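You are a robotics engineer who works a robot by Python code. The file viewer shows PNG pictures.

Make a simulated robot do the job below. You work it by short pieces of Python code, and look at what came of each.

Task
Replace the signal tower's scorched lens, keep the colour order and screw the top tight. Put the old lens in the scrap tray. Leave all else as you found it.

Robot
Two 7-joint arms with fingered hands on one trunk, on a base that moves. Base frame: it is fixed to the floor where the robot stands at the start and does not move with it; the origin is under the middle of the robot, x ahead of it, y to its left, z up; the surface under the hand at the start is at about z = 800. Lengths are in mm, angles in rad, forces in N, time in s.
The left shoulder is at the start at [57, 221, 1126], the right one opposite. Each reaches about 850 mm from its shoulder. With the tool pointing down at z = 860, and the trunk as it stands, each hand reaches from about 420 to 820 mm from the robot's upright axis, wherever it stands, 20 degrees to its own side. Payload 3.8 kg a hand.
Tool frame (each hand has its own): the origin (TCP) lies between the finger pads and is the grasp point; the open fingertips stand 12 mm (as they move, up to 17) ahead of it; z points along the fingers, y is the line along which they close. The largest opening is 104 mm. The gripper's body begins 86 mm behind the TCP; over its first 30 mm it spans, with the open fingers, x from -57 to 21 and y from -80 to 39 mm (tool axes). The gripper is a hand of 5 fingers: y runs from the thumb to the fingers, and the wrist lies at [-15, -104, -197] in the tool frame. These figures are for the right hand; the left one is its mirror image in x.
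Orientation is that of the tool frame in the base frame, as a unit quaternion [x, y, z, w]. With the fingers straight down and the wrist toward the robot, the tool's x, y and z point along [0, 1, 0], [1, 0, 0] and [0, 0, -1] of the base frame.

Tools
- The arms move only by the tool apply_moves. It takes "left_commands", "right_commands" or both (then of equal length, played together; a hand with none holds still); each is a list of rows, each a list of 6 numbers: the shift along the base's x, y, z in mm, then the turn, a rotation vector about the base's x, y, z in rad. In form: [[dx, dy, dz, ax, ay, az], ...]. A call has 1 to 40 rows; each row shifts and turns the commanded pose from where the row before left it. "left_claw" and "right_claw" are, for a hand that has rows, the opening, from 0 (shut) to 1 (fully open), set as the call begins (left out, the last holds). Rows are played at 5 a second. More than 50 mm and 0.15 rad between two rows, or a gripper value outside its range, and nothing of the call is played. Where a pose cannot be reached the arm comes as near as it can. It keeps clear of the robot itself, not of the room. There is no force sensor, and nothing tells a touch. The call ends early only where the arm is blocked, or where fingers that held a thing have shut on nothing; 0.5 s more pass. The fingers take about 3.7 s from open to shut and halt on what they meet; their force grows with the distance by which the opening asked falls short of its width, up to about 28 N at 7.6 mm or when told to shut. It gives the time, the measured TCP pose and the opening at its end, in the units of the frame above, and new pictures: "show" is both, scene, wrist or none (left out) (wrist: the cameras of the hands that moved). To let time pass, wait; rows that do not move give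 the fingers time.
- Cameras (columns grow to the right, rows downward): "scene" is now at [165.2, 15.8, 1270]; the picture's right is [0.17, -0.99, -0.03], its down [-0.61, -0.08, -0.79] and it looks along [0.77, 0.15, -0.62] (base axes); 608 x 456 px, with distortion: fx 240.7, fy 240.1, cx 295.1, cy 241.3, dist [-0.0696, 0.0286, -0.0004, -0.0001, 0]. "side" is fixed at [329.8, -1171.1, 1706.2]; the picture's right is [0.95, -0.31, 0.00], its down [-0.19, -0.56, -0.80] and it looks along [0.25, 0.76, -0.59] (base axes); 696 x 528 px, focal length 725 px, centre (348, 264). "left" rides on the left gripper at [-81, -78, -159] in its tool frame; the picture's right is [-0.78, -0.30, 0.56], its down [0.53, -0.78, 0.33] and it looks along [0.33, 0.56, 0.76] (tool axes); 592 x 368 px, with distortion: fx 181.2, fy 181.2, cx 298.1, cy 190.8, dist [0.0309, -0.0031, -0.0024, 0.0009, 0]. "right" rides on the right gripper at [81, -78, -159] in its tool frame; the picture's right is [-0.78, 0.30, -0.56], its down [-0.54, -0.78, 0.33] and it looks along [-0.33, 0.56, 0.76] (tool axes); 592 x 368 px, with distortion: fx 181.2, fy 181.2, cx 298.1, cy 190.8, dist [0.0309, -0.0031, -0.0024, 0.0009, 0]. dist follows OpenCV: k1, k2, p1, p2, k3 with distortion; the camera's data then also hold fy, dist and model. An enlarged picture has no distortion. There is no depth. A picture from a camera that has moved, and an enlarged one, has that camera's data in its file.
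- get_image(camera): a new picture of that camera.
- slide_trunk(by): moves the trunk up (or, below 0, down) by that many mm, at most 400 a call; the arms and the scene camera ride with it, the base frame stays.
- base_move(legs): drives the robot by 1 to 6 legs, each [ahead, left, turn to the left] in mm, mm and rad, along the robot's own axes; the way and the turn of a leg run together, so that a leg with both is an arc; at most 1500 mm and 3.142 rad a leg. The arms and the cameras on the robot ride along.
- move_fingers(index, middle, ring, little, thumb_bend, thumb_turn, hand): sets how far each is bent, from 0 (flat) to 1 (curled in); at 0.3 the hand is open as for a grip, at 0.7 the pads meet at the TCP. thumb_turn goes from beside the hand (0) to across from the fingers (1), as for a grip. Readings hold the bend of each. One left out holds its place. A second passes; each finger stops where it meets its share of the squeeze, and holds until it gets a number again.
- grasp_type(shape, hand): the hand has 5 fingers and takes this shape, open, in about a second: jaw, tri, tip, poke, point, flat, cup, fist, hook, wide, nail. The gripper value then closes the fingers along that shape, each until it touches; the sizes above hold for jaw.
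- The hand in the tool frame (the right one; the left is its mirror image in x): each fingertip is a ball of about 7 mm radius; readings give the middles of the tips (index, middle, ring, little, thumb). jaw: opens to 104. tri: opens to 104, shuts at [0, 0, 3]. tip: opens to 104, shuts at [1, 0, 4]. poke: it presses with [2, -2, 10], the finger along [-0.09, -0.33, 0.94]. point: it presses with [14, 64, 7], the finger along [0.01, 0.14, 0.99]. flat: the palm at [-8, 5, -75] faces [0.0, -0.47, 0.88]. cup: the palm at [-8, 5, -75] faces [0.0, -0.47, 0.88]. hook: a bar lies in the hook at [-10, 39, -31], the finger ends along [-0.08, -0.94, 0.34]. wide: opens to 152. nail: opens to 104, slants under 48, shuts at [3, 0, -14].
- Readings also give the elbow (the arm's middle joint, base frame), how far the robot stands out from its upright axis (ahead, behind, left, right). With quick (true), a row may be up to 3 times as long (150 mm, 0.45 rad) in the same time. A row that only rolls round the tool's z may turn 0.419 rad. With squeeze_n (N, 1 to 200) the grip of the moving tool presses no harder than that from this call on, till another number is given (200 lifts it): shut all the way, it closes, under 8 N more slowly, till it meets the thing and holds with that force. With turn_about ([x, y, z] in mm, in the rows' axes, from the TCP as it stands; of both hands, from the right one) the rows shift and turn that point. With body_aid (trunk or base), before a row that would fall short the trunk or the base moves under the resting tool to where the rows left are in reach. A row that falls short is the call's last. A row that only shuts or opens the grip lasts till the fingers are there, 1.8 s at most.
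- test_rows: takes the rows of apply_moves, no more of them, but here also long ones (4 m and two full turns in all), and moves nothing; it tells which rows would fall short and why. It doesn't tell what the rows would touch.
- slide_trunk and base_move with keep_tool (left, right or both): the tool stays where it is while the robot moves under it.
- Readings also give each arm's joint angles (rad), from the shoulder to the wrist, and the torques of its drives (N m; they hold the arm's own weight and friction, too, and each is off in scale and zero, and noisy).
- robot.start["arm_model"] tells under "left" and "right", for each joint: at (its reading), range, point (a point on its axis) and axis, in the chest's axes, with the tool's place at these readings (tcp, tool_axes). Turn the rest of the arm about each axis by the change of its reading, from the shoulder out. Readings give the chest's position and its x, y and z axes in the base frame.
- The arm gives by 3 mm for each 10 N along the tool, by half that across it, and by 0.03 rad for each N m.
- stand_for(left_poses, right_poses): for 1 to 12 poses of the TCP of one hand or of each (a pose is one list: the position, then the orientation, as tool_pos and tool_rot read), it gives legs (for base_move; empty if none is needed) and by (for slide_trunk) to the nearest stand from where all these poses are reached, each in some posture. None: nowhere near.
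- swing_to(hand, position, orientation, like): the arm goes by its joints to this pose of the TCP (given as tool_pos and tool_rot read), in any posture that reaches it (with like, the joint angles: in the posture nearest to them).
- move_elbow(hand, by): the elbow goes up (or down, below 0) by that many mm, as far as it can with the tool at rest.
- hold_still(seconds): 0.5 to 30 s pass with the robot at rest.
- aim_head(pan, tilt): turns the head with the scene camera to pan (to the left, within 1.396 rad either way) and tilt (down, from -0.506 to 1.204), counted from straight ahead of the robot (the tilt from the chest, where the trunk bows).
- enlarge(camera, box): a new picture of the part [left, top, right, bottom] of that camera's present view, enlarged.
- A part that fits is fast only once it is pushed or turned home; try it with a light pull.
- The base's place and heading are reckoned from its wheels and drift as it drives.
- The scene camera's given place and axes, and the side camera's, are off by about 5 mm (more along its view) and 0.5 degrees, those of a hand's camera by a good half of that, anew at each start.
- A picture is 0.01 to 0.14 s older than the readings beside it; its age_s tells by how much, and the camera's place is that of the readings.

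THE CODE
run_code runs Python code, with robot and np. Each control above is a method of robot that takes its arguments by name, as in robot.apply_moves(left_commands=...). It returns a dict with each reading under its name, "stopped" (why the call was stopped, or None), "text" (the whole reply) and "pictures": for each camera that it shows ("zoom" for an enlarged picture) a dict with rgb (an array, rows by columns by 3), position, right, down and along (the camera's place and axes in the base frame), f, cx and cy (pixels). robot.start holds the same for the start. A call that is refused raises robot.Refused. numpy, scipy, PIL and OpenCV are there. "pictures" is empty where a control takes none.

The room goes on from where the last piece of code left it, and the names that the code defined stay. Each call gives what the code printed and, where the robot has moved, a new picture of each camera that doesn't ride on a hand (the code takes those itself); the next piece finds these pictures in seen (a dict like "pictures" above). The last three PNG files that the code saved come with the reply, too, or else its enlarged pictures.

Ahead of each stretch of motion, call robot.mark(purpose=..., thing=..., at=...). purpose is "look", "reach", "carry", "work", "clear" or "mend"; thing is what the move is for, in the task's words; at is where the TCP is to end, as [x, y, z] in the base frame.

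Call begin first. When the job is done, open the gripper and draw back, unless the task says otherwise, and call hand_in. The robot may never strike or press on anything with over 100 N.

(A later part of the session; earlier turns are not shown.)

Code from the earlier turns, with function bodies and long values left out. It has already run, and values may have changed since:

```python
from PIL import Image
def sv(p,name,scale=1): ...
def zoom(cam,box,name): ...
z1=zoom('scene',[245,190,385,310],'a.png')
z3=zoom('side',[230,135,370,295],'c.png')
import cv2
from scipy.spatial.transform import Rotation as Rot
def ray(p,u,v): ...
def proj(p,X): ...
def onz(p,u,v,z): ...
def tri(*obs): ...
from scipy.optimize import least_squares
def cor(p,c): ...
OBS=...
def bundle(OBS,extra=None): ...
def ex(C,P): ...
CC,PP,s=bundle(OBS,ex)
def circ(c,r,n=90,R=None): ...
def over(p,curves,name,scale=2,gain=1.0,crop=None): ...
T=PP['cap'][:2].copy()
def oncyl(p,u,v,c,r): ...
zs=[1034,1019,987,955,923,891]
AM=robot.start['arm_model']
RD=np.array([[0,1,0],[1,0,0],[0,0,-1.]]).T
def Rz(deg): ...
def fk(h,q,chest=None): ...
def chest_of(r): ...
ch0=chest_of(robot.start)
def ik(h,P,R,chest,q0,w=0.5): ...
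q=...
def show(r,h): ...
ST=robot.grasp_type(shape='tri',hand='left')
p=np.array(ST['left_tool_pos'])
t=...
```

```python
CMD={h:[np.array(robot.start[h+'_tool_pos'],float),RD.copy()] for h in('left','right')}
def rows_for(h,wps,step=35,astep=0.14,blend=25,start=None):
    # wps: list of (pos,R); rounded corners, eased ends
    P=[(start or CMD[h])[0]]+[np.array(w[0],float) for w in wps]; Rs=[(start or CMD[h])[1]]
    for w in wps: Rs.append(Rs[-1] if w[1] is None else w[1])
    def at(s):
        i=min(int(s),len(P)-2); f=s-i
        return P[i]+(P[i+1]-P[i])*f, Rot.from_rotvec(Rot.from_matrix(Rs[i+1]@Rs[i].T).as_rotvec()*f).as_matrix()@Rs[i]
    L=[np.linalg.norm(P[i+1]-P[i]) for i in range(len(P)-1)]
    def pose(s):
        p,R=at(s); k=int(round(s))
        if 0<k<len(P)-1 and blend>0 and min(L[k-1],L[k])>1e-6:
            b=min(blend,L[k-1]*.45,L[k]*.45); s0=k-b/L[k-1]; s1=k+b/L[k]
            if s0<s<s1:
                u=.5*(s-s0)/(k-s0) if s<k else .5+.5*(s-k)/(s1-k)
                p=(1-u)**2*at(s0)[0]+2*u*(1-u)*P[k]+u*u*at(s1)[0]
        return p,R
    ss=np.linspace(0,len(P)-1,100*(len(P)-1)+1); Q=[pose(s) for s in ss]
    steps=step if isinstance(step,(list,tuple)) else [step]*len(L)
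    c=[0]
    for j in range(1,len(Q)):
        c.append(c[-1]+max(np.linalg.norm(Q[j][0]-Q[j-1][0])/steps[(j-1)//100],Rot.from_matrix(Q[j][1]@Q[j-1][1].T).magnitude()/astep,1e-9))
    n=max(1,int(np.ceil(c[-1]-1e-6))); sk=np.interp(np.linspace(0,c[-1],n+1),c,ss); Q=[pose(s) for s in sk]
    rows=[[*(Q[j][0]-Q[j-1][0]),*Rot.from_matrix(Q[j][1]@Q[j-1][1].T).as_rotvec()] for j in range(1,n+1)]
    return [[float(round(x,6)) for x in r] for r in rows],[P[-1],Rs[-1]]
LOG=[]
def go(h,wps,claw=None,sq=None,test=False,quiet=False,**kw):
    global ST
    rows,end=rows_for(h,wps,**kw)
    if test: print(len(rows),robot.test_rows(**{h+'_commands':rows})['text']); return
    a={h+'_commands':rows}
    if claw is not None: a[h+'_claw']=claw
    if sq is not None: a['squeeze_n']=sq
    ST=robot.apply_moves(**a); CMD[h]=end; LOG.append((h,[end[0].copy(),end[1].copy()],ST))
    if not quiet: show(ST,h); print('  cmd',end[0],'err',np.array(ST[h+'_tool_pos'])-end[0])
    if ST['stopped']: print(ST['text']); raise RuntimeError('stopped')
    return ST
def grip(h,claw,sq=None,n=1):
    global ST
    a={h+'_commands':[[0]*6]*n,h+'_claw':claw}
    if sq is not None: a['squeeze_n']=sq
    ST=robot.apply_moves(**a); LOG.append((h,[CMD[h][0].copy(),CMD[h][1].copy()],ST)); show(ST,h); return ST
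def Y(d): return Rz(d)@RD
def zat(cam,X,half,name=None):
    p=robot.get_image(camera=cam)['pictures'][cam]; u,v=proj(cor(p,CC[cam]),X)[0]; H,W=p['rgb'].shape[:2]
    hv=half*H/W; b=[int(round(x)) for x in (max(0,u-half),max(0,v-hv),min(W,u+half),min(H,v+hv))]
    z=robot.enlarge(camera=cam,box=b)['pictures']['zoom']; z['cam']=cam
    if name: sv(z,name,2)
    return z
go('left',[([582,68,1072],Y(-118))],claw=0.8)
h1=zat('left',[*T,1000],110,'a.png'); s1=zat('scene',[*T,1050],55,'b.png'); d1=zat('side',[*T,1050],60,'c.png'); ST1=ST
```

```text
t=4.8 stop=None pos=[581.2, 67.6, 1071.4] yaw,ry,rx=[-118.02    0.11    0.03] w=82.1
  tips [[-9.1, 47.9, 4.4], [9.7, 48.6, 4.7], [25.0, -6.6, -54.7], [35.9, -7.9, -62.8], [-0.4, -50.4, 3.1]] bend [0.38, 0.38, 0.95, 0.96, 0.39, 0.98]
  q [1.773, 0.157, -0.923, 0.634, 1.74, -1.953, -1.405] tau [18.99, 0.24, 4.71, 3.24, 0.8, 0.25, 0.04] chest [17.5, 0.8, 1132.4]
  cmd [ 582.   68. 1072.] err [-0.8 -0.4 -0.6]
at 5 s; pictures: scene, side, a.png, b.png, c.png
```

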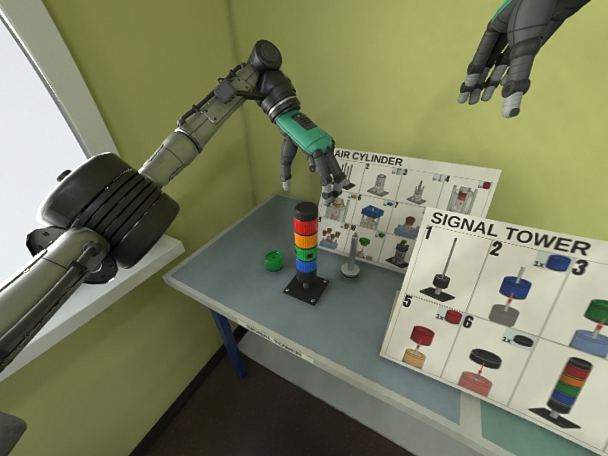

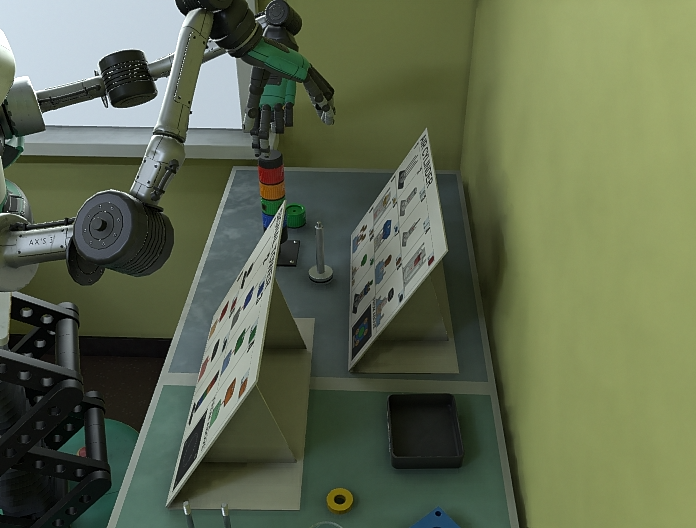

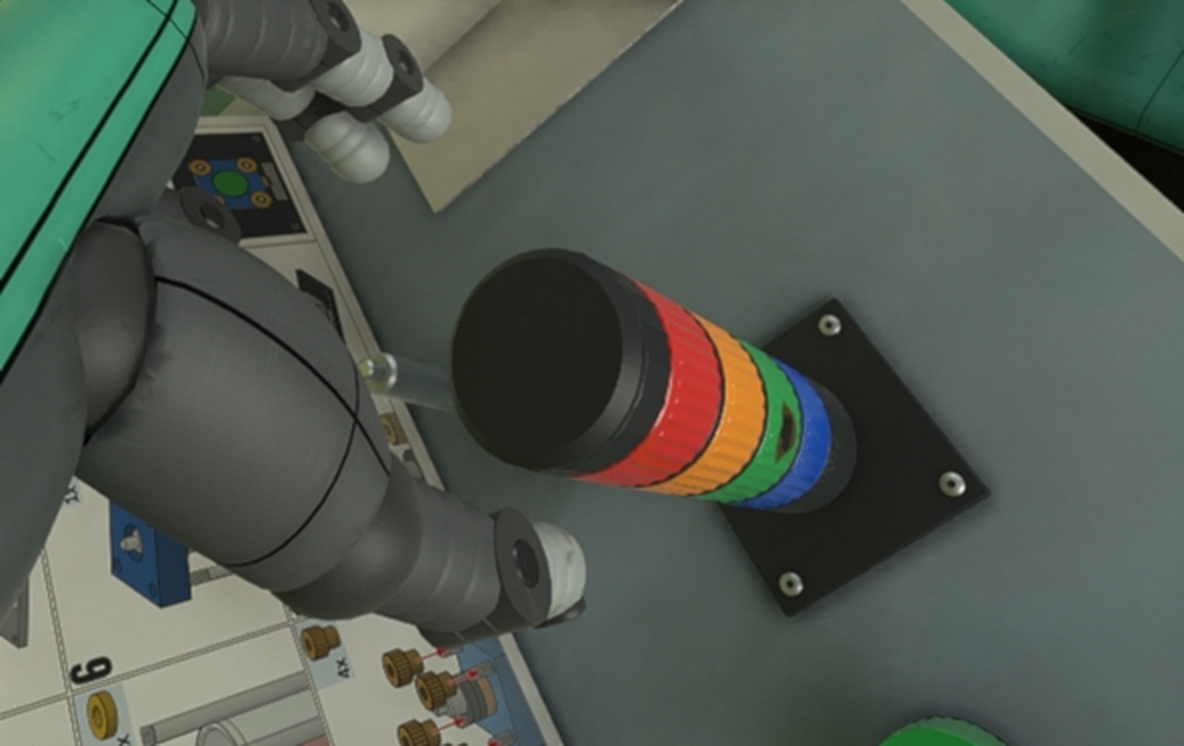

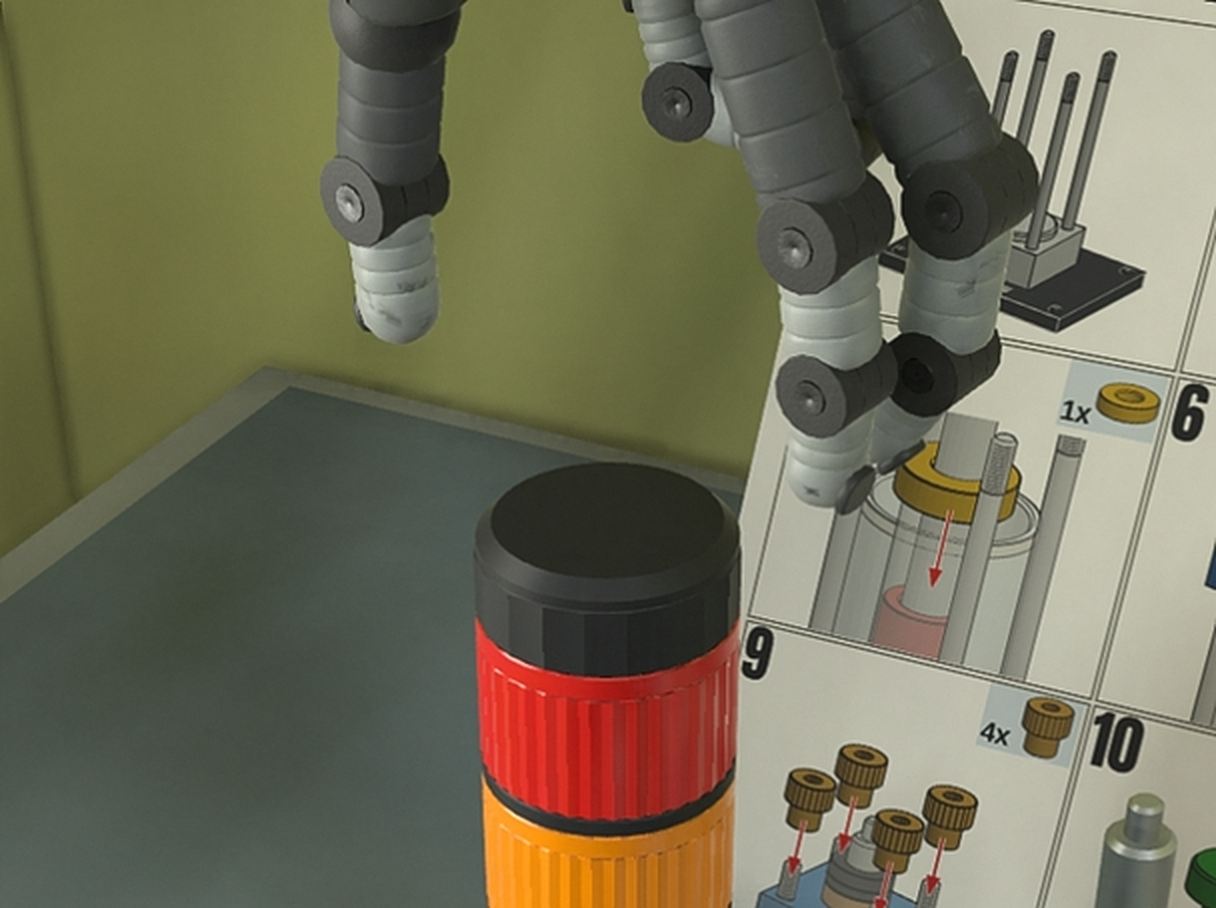

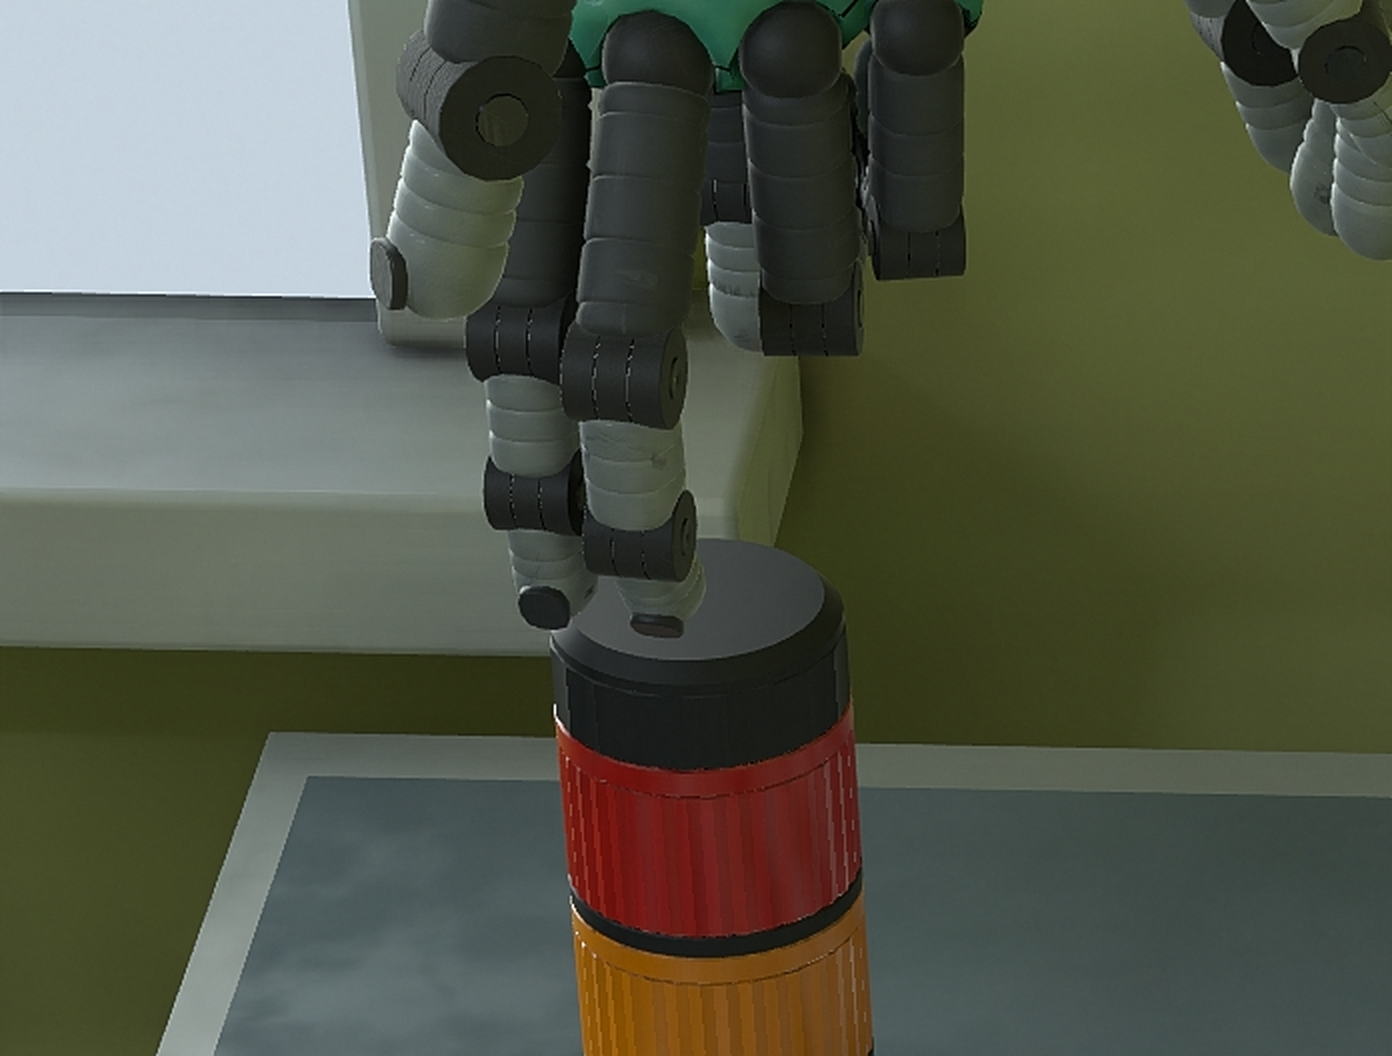

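```python
OBS['cap'].append(('left',h1,537.5/2,360.5/2)); OBS['sFR'].append(('left',h1,829/2,325/2)); OBS['sFL'].append(('left',h1,952/2,484/2)); OBS['sBL'].append(('left',h1,790/2,584/2)); OBS['pist'].append(('left',h1,367/2,368/2))
def tipsW(r,h):
    return np.array(r[h+'_fingertips'])@Rot.from_quat(r[h+'_tool_rot']).as_matrix().T+np.array(r[h+'_tool_pos'])
tw=tipsW(ST1,'left'); twr=tipsW(ST1,'right')
KN=[('scene',s1,tw[4],399/2,302/2),('scene',s1,tw[0],828/2,468/2),('left',h1,tw[0],423/2,113/2),('left',h1,tw[1],361/2,155/2),('side',d1,tw[0],553/2,583/2),('side',d1,tw[1],661/2,590/2),('side',d1,tw[4],757/2,302/2),('side',d1,twr[4],443/2,262/2)]
for c,p,X,u,v in KN: print(c,proj(cor(p,CC[c]),X)[0]-[u,v], 'mm/px',np.linalg.norm(X-p['position'])/p['f'])
def ex2(C,P):
    r=ex(C,P)
    for c,p,X,u,v in KN: r+=list((proj(cor(p,C[c]),X)[0]-[u,v])*np.linalg.norm(X-p['position'])/p['f']/0.8)
    return r
CC,PP,s=bundle(OBS,ex2)
for k in CC: print(k,CC[k][:3],CC[k][3:]*1000)
for k in PP: print(k,PP[k])
print(s.fun[24:])
```

```text
scene [-7.75 -0.06] mm/px 0.3796306288381287
scene [-7.76  0.32] mm/px 0.3356652009539427
left [-1.81 -0.86] mm/px 0.44366589515911925
left [-2.53 -0.49] mm/px 0.45880157211536526
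side [-1.51 -5.77] mm/px 0.32756360487874714
side [ 0.81 -2.58] mm/px 0.326291492065819
side [-1.17 -1.31] mm/px 0.34687683769092165
side [-2.51 -5.73] mm/px 0.2659895224796112
scene [-1.6  -5.25 -3.67] [5.43 1.65 9.29]
side [ 0.36 -0.85  0.65] [-2.38  0.37 -0.85]
left [-1.37 -0.49 -1.64] [-1.53  8.18  1.79]
right [-1.87  0.16  9.16] [-2.38 -1.24 -3.68]
cap [ 582.81   70.53 1036.92]
hole [648.87 171.36 833.69]
pist [646.48 -40.72 935.61]
sBR [603.67  24.3  807.  ]
sFR [536.38  50.05 807.02]
sFL [561.86 117.42 807.02]
sBL [629.54  91.27 806.98]
bAc [753.05  81.34 802.7 ]
bAtop [ 893.71   31.01 1063.47]
bStop [ 559.25 -143.89 1064.03]
bSbot [418.46 -96.72 802.12]
[ 0.   -0.22 -0.15  0.16 -4.54  2.13  0.53 -0.74  0.06 -1.71  0.03 -0.08  0.01  0.02  0.01  0.1   0.23  0.06  0.44 -0.14  0.52  0.13 -2.11  0.7  -1.24  2.64
  0.48  0.33 -0.13 -0.29 -0.15 -0.01  0.13 -0.03 -0.46  0.07  0.23 -0.1   0.37  0.26  0.1   0.09 -0.09 -0.02  0.4   0.    0.28 -0.01  0.35  0.01  0.02  0.11
  0.91 -1.49 -0.92 -0.14 -0.25  0.12 -0.46 -0.27 -0.07  0.44  0.61  0.01 -0.22  0.76 -0.16 -0.53 -0.37 -0.94 -0.01 -0.31  0.19  0.1  -0.61  0.47 -0.55 -0.66
  0.21  1.19  0.88  0.12  0.17  0.78 -0.03  0.08  0.07 -0.12 -0.37 -0.34  0.02  0.02  0.14  0.52 -0.5   0.18 -0.32 -0.39 -1.09  0.56  0.21 -0.4   0.67 -0.36
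 -0.49]
at 5 s; pictures: none, as the robot has not moved
```

```python
T=PP['cap'][:2].copy()
go('left',[([T[0]+.5,T[1]+.3,1032],Y(-118))],claw=0.64,step=15)
grip('left',0.0,n=2)
print(tipsW(ST,'left'))
h2=zat('left',[*T,1020],90,'a.png'); s2=zat('scene',[*T,1020],55,'b.png'); d2=zat('side',[*T,1020],60,'c.png'); ST2=ST
```

```text
t=5.9 stop=None pos=[583.0, 71.9, 1032.2] yaw,ry,rx=[-118.02    0.11    0.03] w=66.8
  tips [[-9.3, 40.2, 3.8], [8.4, 40.3, 3.6], [24.9, -7.0, -56.2], [35.9, -7.9, -62.8], [-0.7, -40.4, 2.8]] bend [0.44, 0.45, 0.95, 0.96, 0.45, 0.99]
  q [1.73, 0.23, -1.073, 0.724, 1.859, -1.857, -1.422] tau [19.37, 0.31, 5.47, 2.23, 0.86, 0.15, 0.0] chest [17.5, 0.8, 1132.0]
  cmd [ 583.31   70.83 1032.  ] err [-0.31  1.07  0.2 ]
t=7.9 stop=None pos=[583.1, 69.8, 1031.9] yaw,ry,rx=[-118.02    0.08    0.14] w=36.6
  tips [[-9.2, 28.3, 2.9], [8.7, 28.0, 4.3], [24.6, -7.3, -61.9], [36.2, -8.4, -68.3], [0.2, -28.5, 3.6]] bend [0.53, 0.55, 1.0, 1.0, 0.55, 1.0]
  q [1.73, 0.23, -1.073, 0.724, 1.857, -1.857, -1.421] tau [19.5, 1.04, 5.22, 2.27, 0.75, -0.19, 0.03] chest [17.7, 0.6, 1132.0]
[[ 561.68   49.15 1028.98]
 [ 577.62   41.01 1027.54]
 [ 608.34   64.54 1093.75]
 [ 619.1    60.05 1100.12]
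 [ 596.66   94.87 1028.34]]
at 8 s; pictures: scene, side, a.png, b.png, c.png
```

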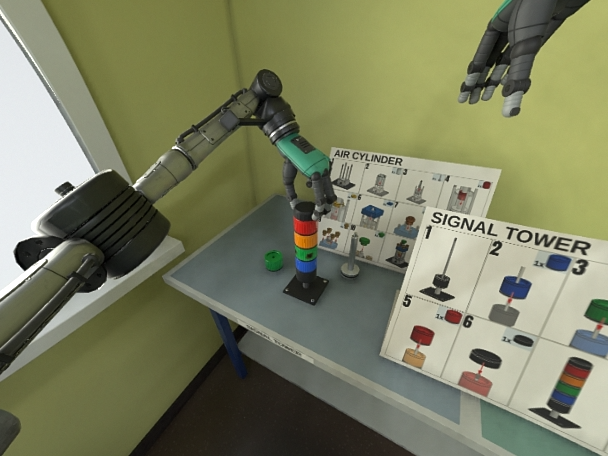

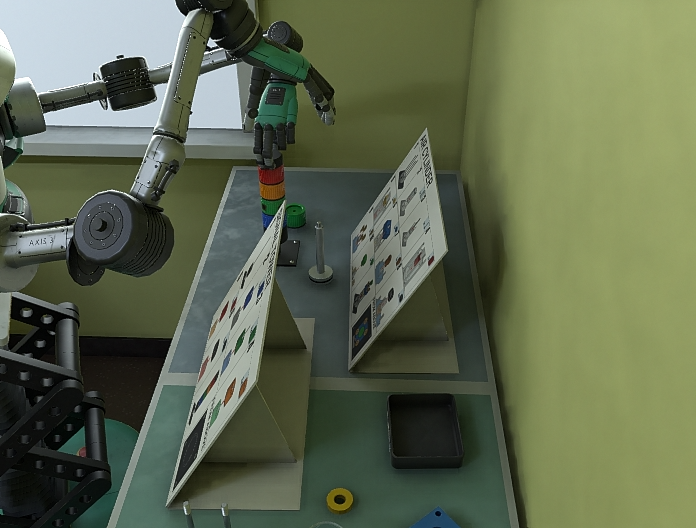

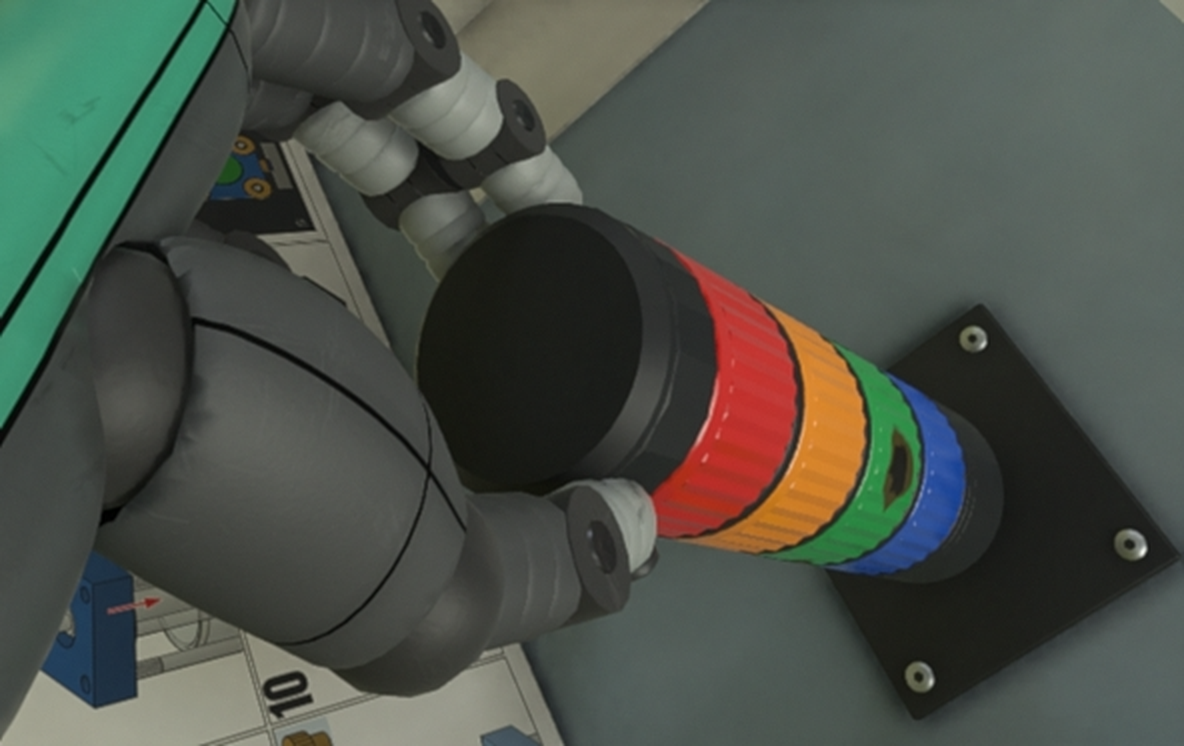

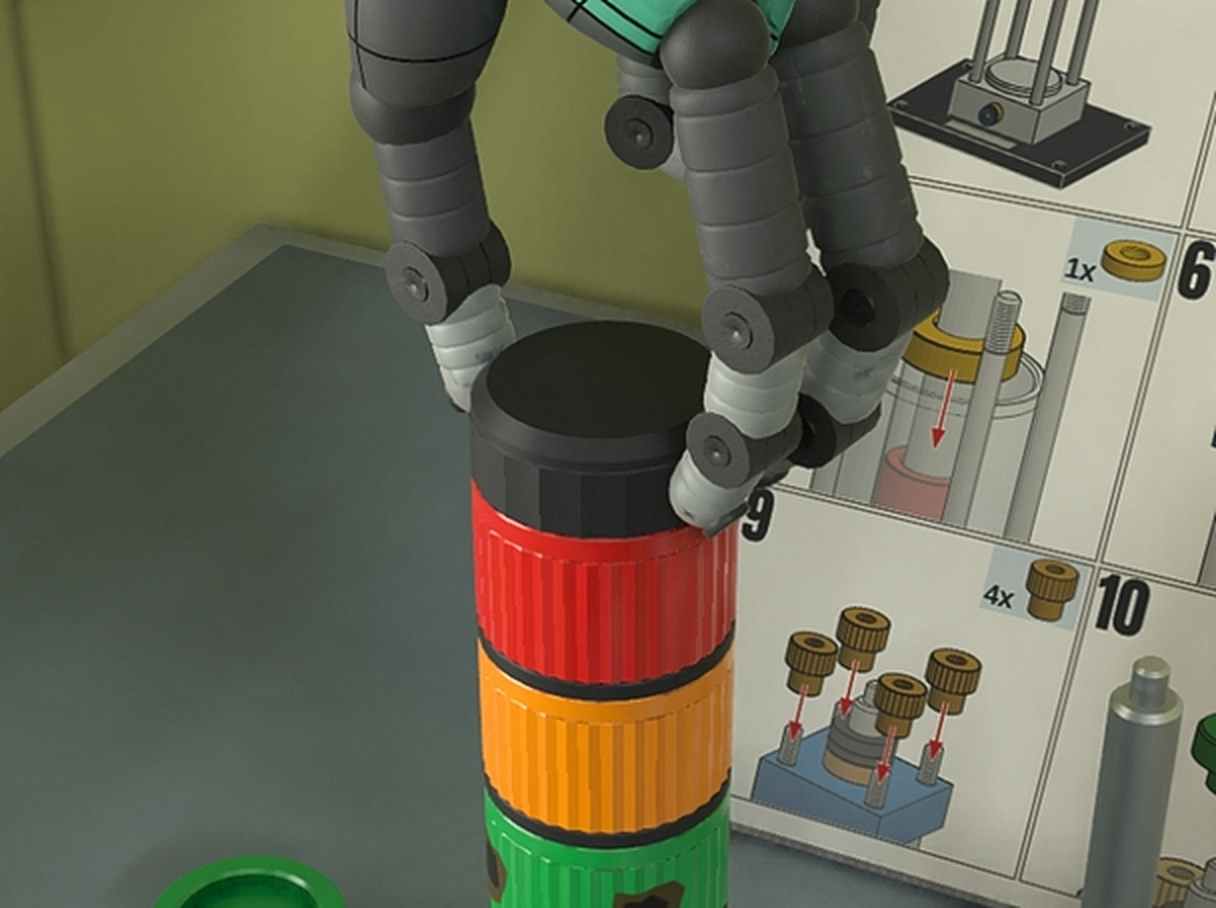

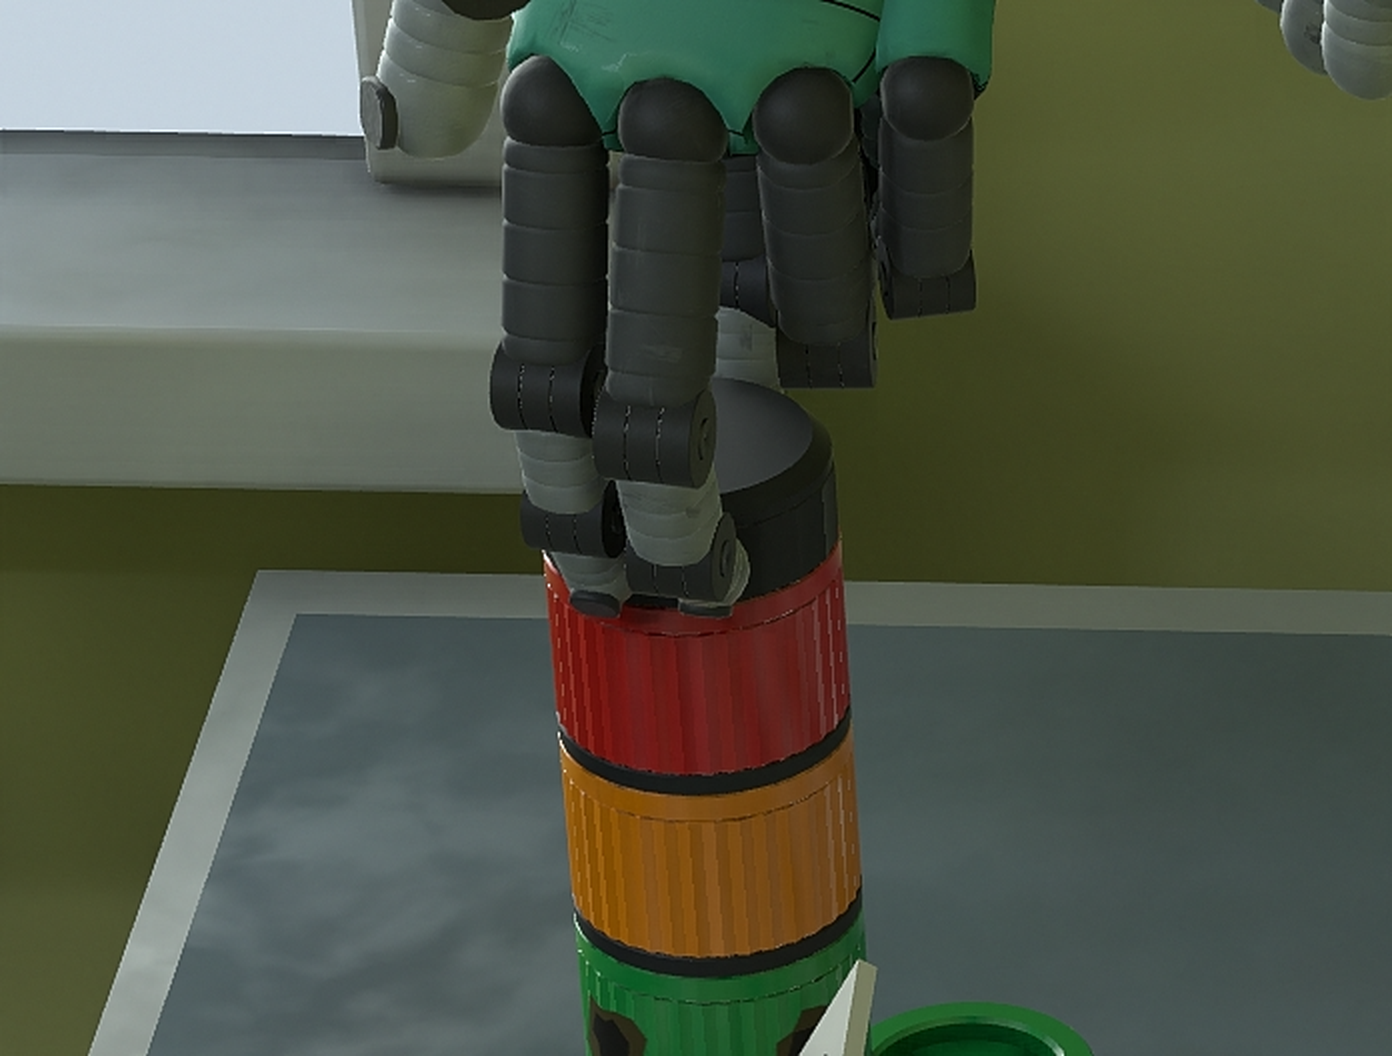

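```python
def tipc(r,h):
    t=np.array(r[h+'_fingertips'])[[0,1,4]]; w=tipsW(r,h)[[0,1,4]]
    def cc(t):
        A=2*(t[1:,:2]-t[0,:2]); b=(t[1:,:2]**2).sum(1)-(t[0,:2]**2).sum(); c=np.linalg.solve(A,b); return c,np.linalg.norm(t[0,:2]-c)
    return cc(t)[0],cc(w)[0],round(cc(w)[1],1)
print(tipc(ST,'left'))
robot.mark(purpose='work',thing='unscrew the top cap',at=[583,70,1033])
go('left',[([583,70.2,1032],Y(-96))],astep=0.13)
print(tipc(ST,'left'))
s3=zoom('scene',[245,190,385,310],'a.png'); 
over(cor(s3,CC['scene']),[np.array([PP[k] for k in('sBR','sFR','sFL')])],'a.png')
s3b=zat('scene',[*T,1020],40,'b.png')
```

```text
(array([-0.71,  0.53]), array([582.22,  69.68]), np.float64(29.0))
t=9.0 stop=None pos=[582.8, 69.7, 1031.8] yaw,ry,rx=[-96.07   0.11   0.12] w=35.6
  tips [[-8.9, 27.6, 4.4], [7.8, 26.5, 3.6], [25.0, -4.5, -65.7], [37.3, -5.4, -70.6], [1.6, -28.8, 3.4]] bend [0.54, 0.55, 1.0, 1.0, 0.57, 1.0]
  q [1.642, 0.412, -1.035, 1.073, 1.803, -1.623, -0.976] tau [17.72, -0.9, 6.53, 2.24, 1.21, 0.5, 0.06] chest [17.7, 0.1, 1131.8]
  cmd [ 583.    70.2 1032. ] err [-0.2 -0.5 -0.2]
(array([-2.36, -0.36]), array([580.49,  70.31]), np.float64(28.7))
at 9 s; pictures: scene, side, a.png, b.png
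```

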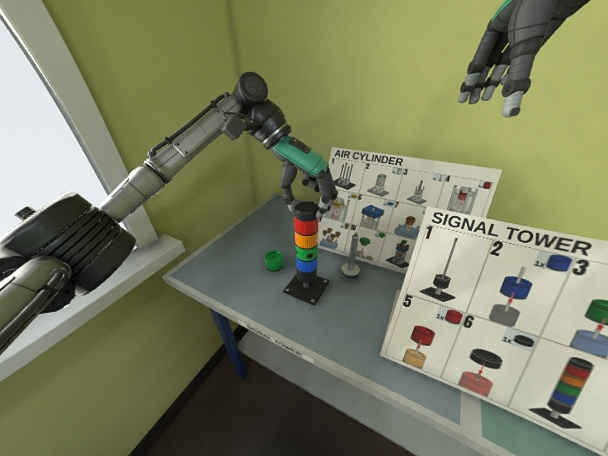

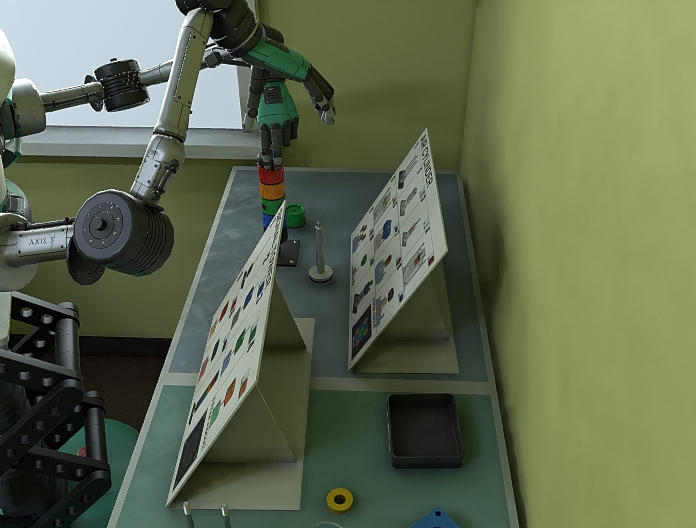

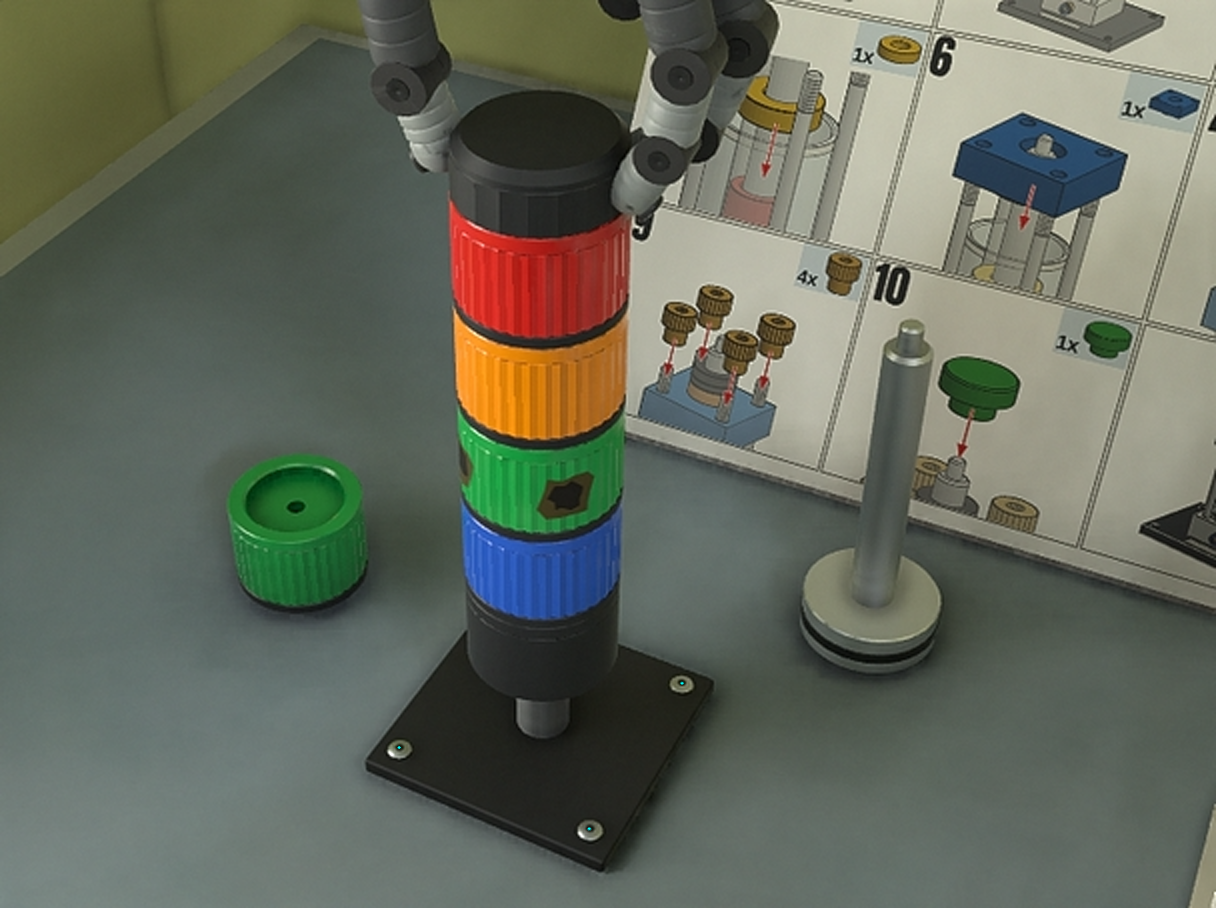

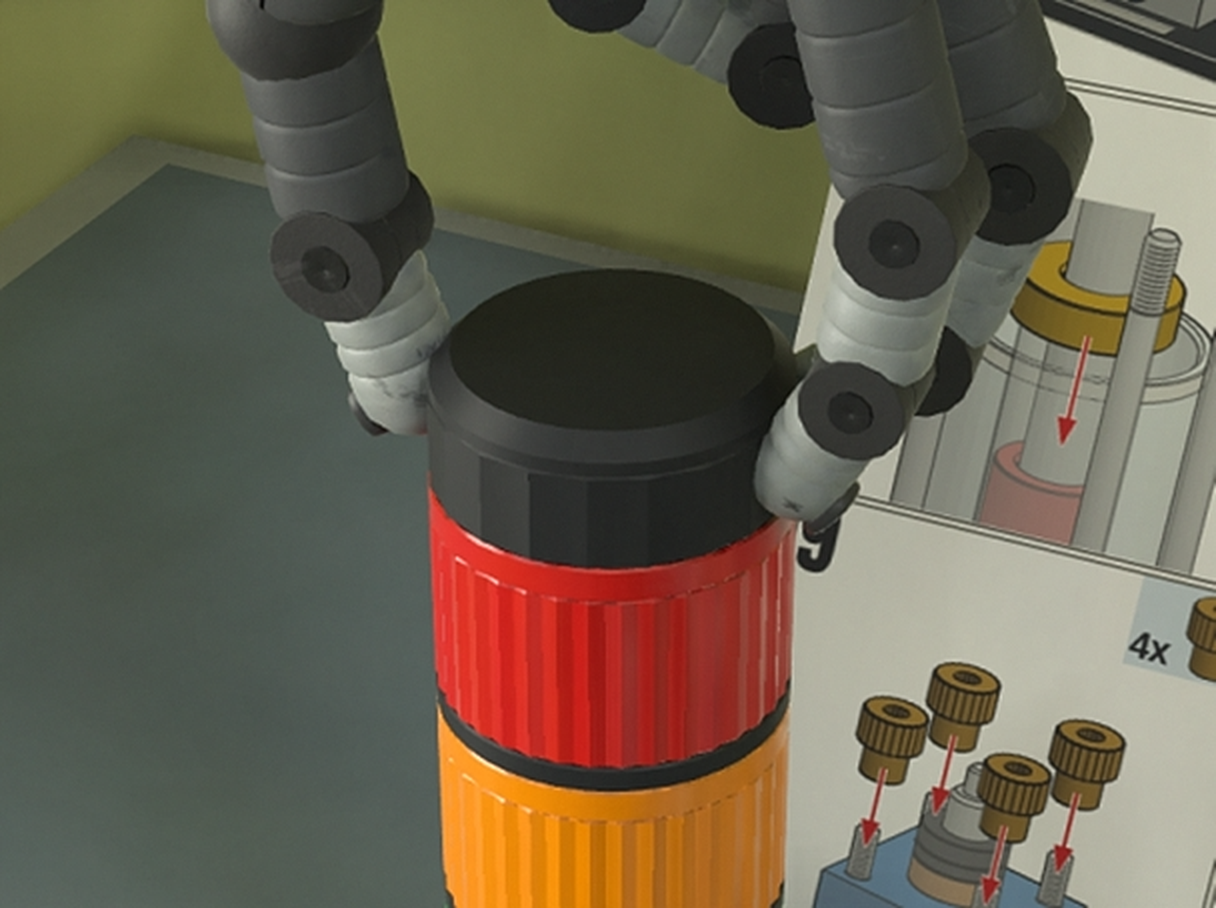

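```python
go('left',[([582.8,70.2,1032.8],Y(60))],astep=0.2)
print(tipc(ST,'left'))
h4=zat('left',[*T,1000],110,'a.png'); s4=zat('scene',[*T,1020],50,'b.png'); d4=zat('side',[*T,1020],58,'c.png'); ST4=ST
```

```text
t=12.2 stop=None pos=[581.7, 71.0, 1032.6] yaw,ry,rx=[60.09  0.36 -0.02] w=35.4
  tips [[-9.1, 27.9, 4.4], [10.8, 27.3, 4.2], [24.4, -3.2, -65.5], [37.3, -5.4, -70.6], [0.1, -28.3, 3.3]] bend [0.54, 0.55, 1.0, 1.0, 0.55, 1.0]
  q [1.962, 0.241, -1.581, 1.319, 1.189, -1.983, 1.977] tau [17.98, -0.91, 8.0, -1.65, -0.84, 1.08, 0.28] chest [17.0, 0.5, 1133.2]
  cmd [ 582.8   70.2 1032.8] err [-1.1  0.8 -0.2]
(array([0.03, 0.54]), array([581.91,  71.49]), np.float64(28.8))
at 12 s; pictures: scene, side, a.png, b.png, c.png
```

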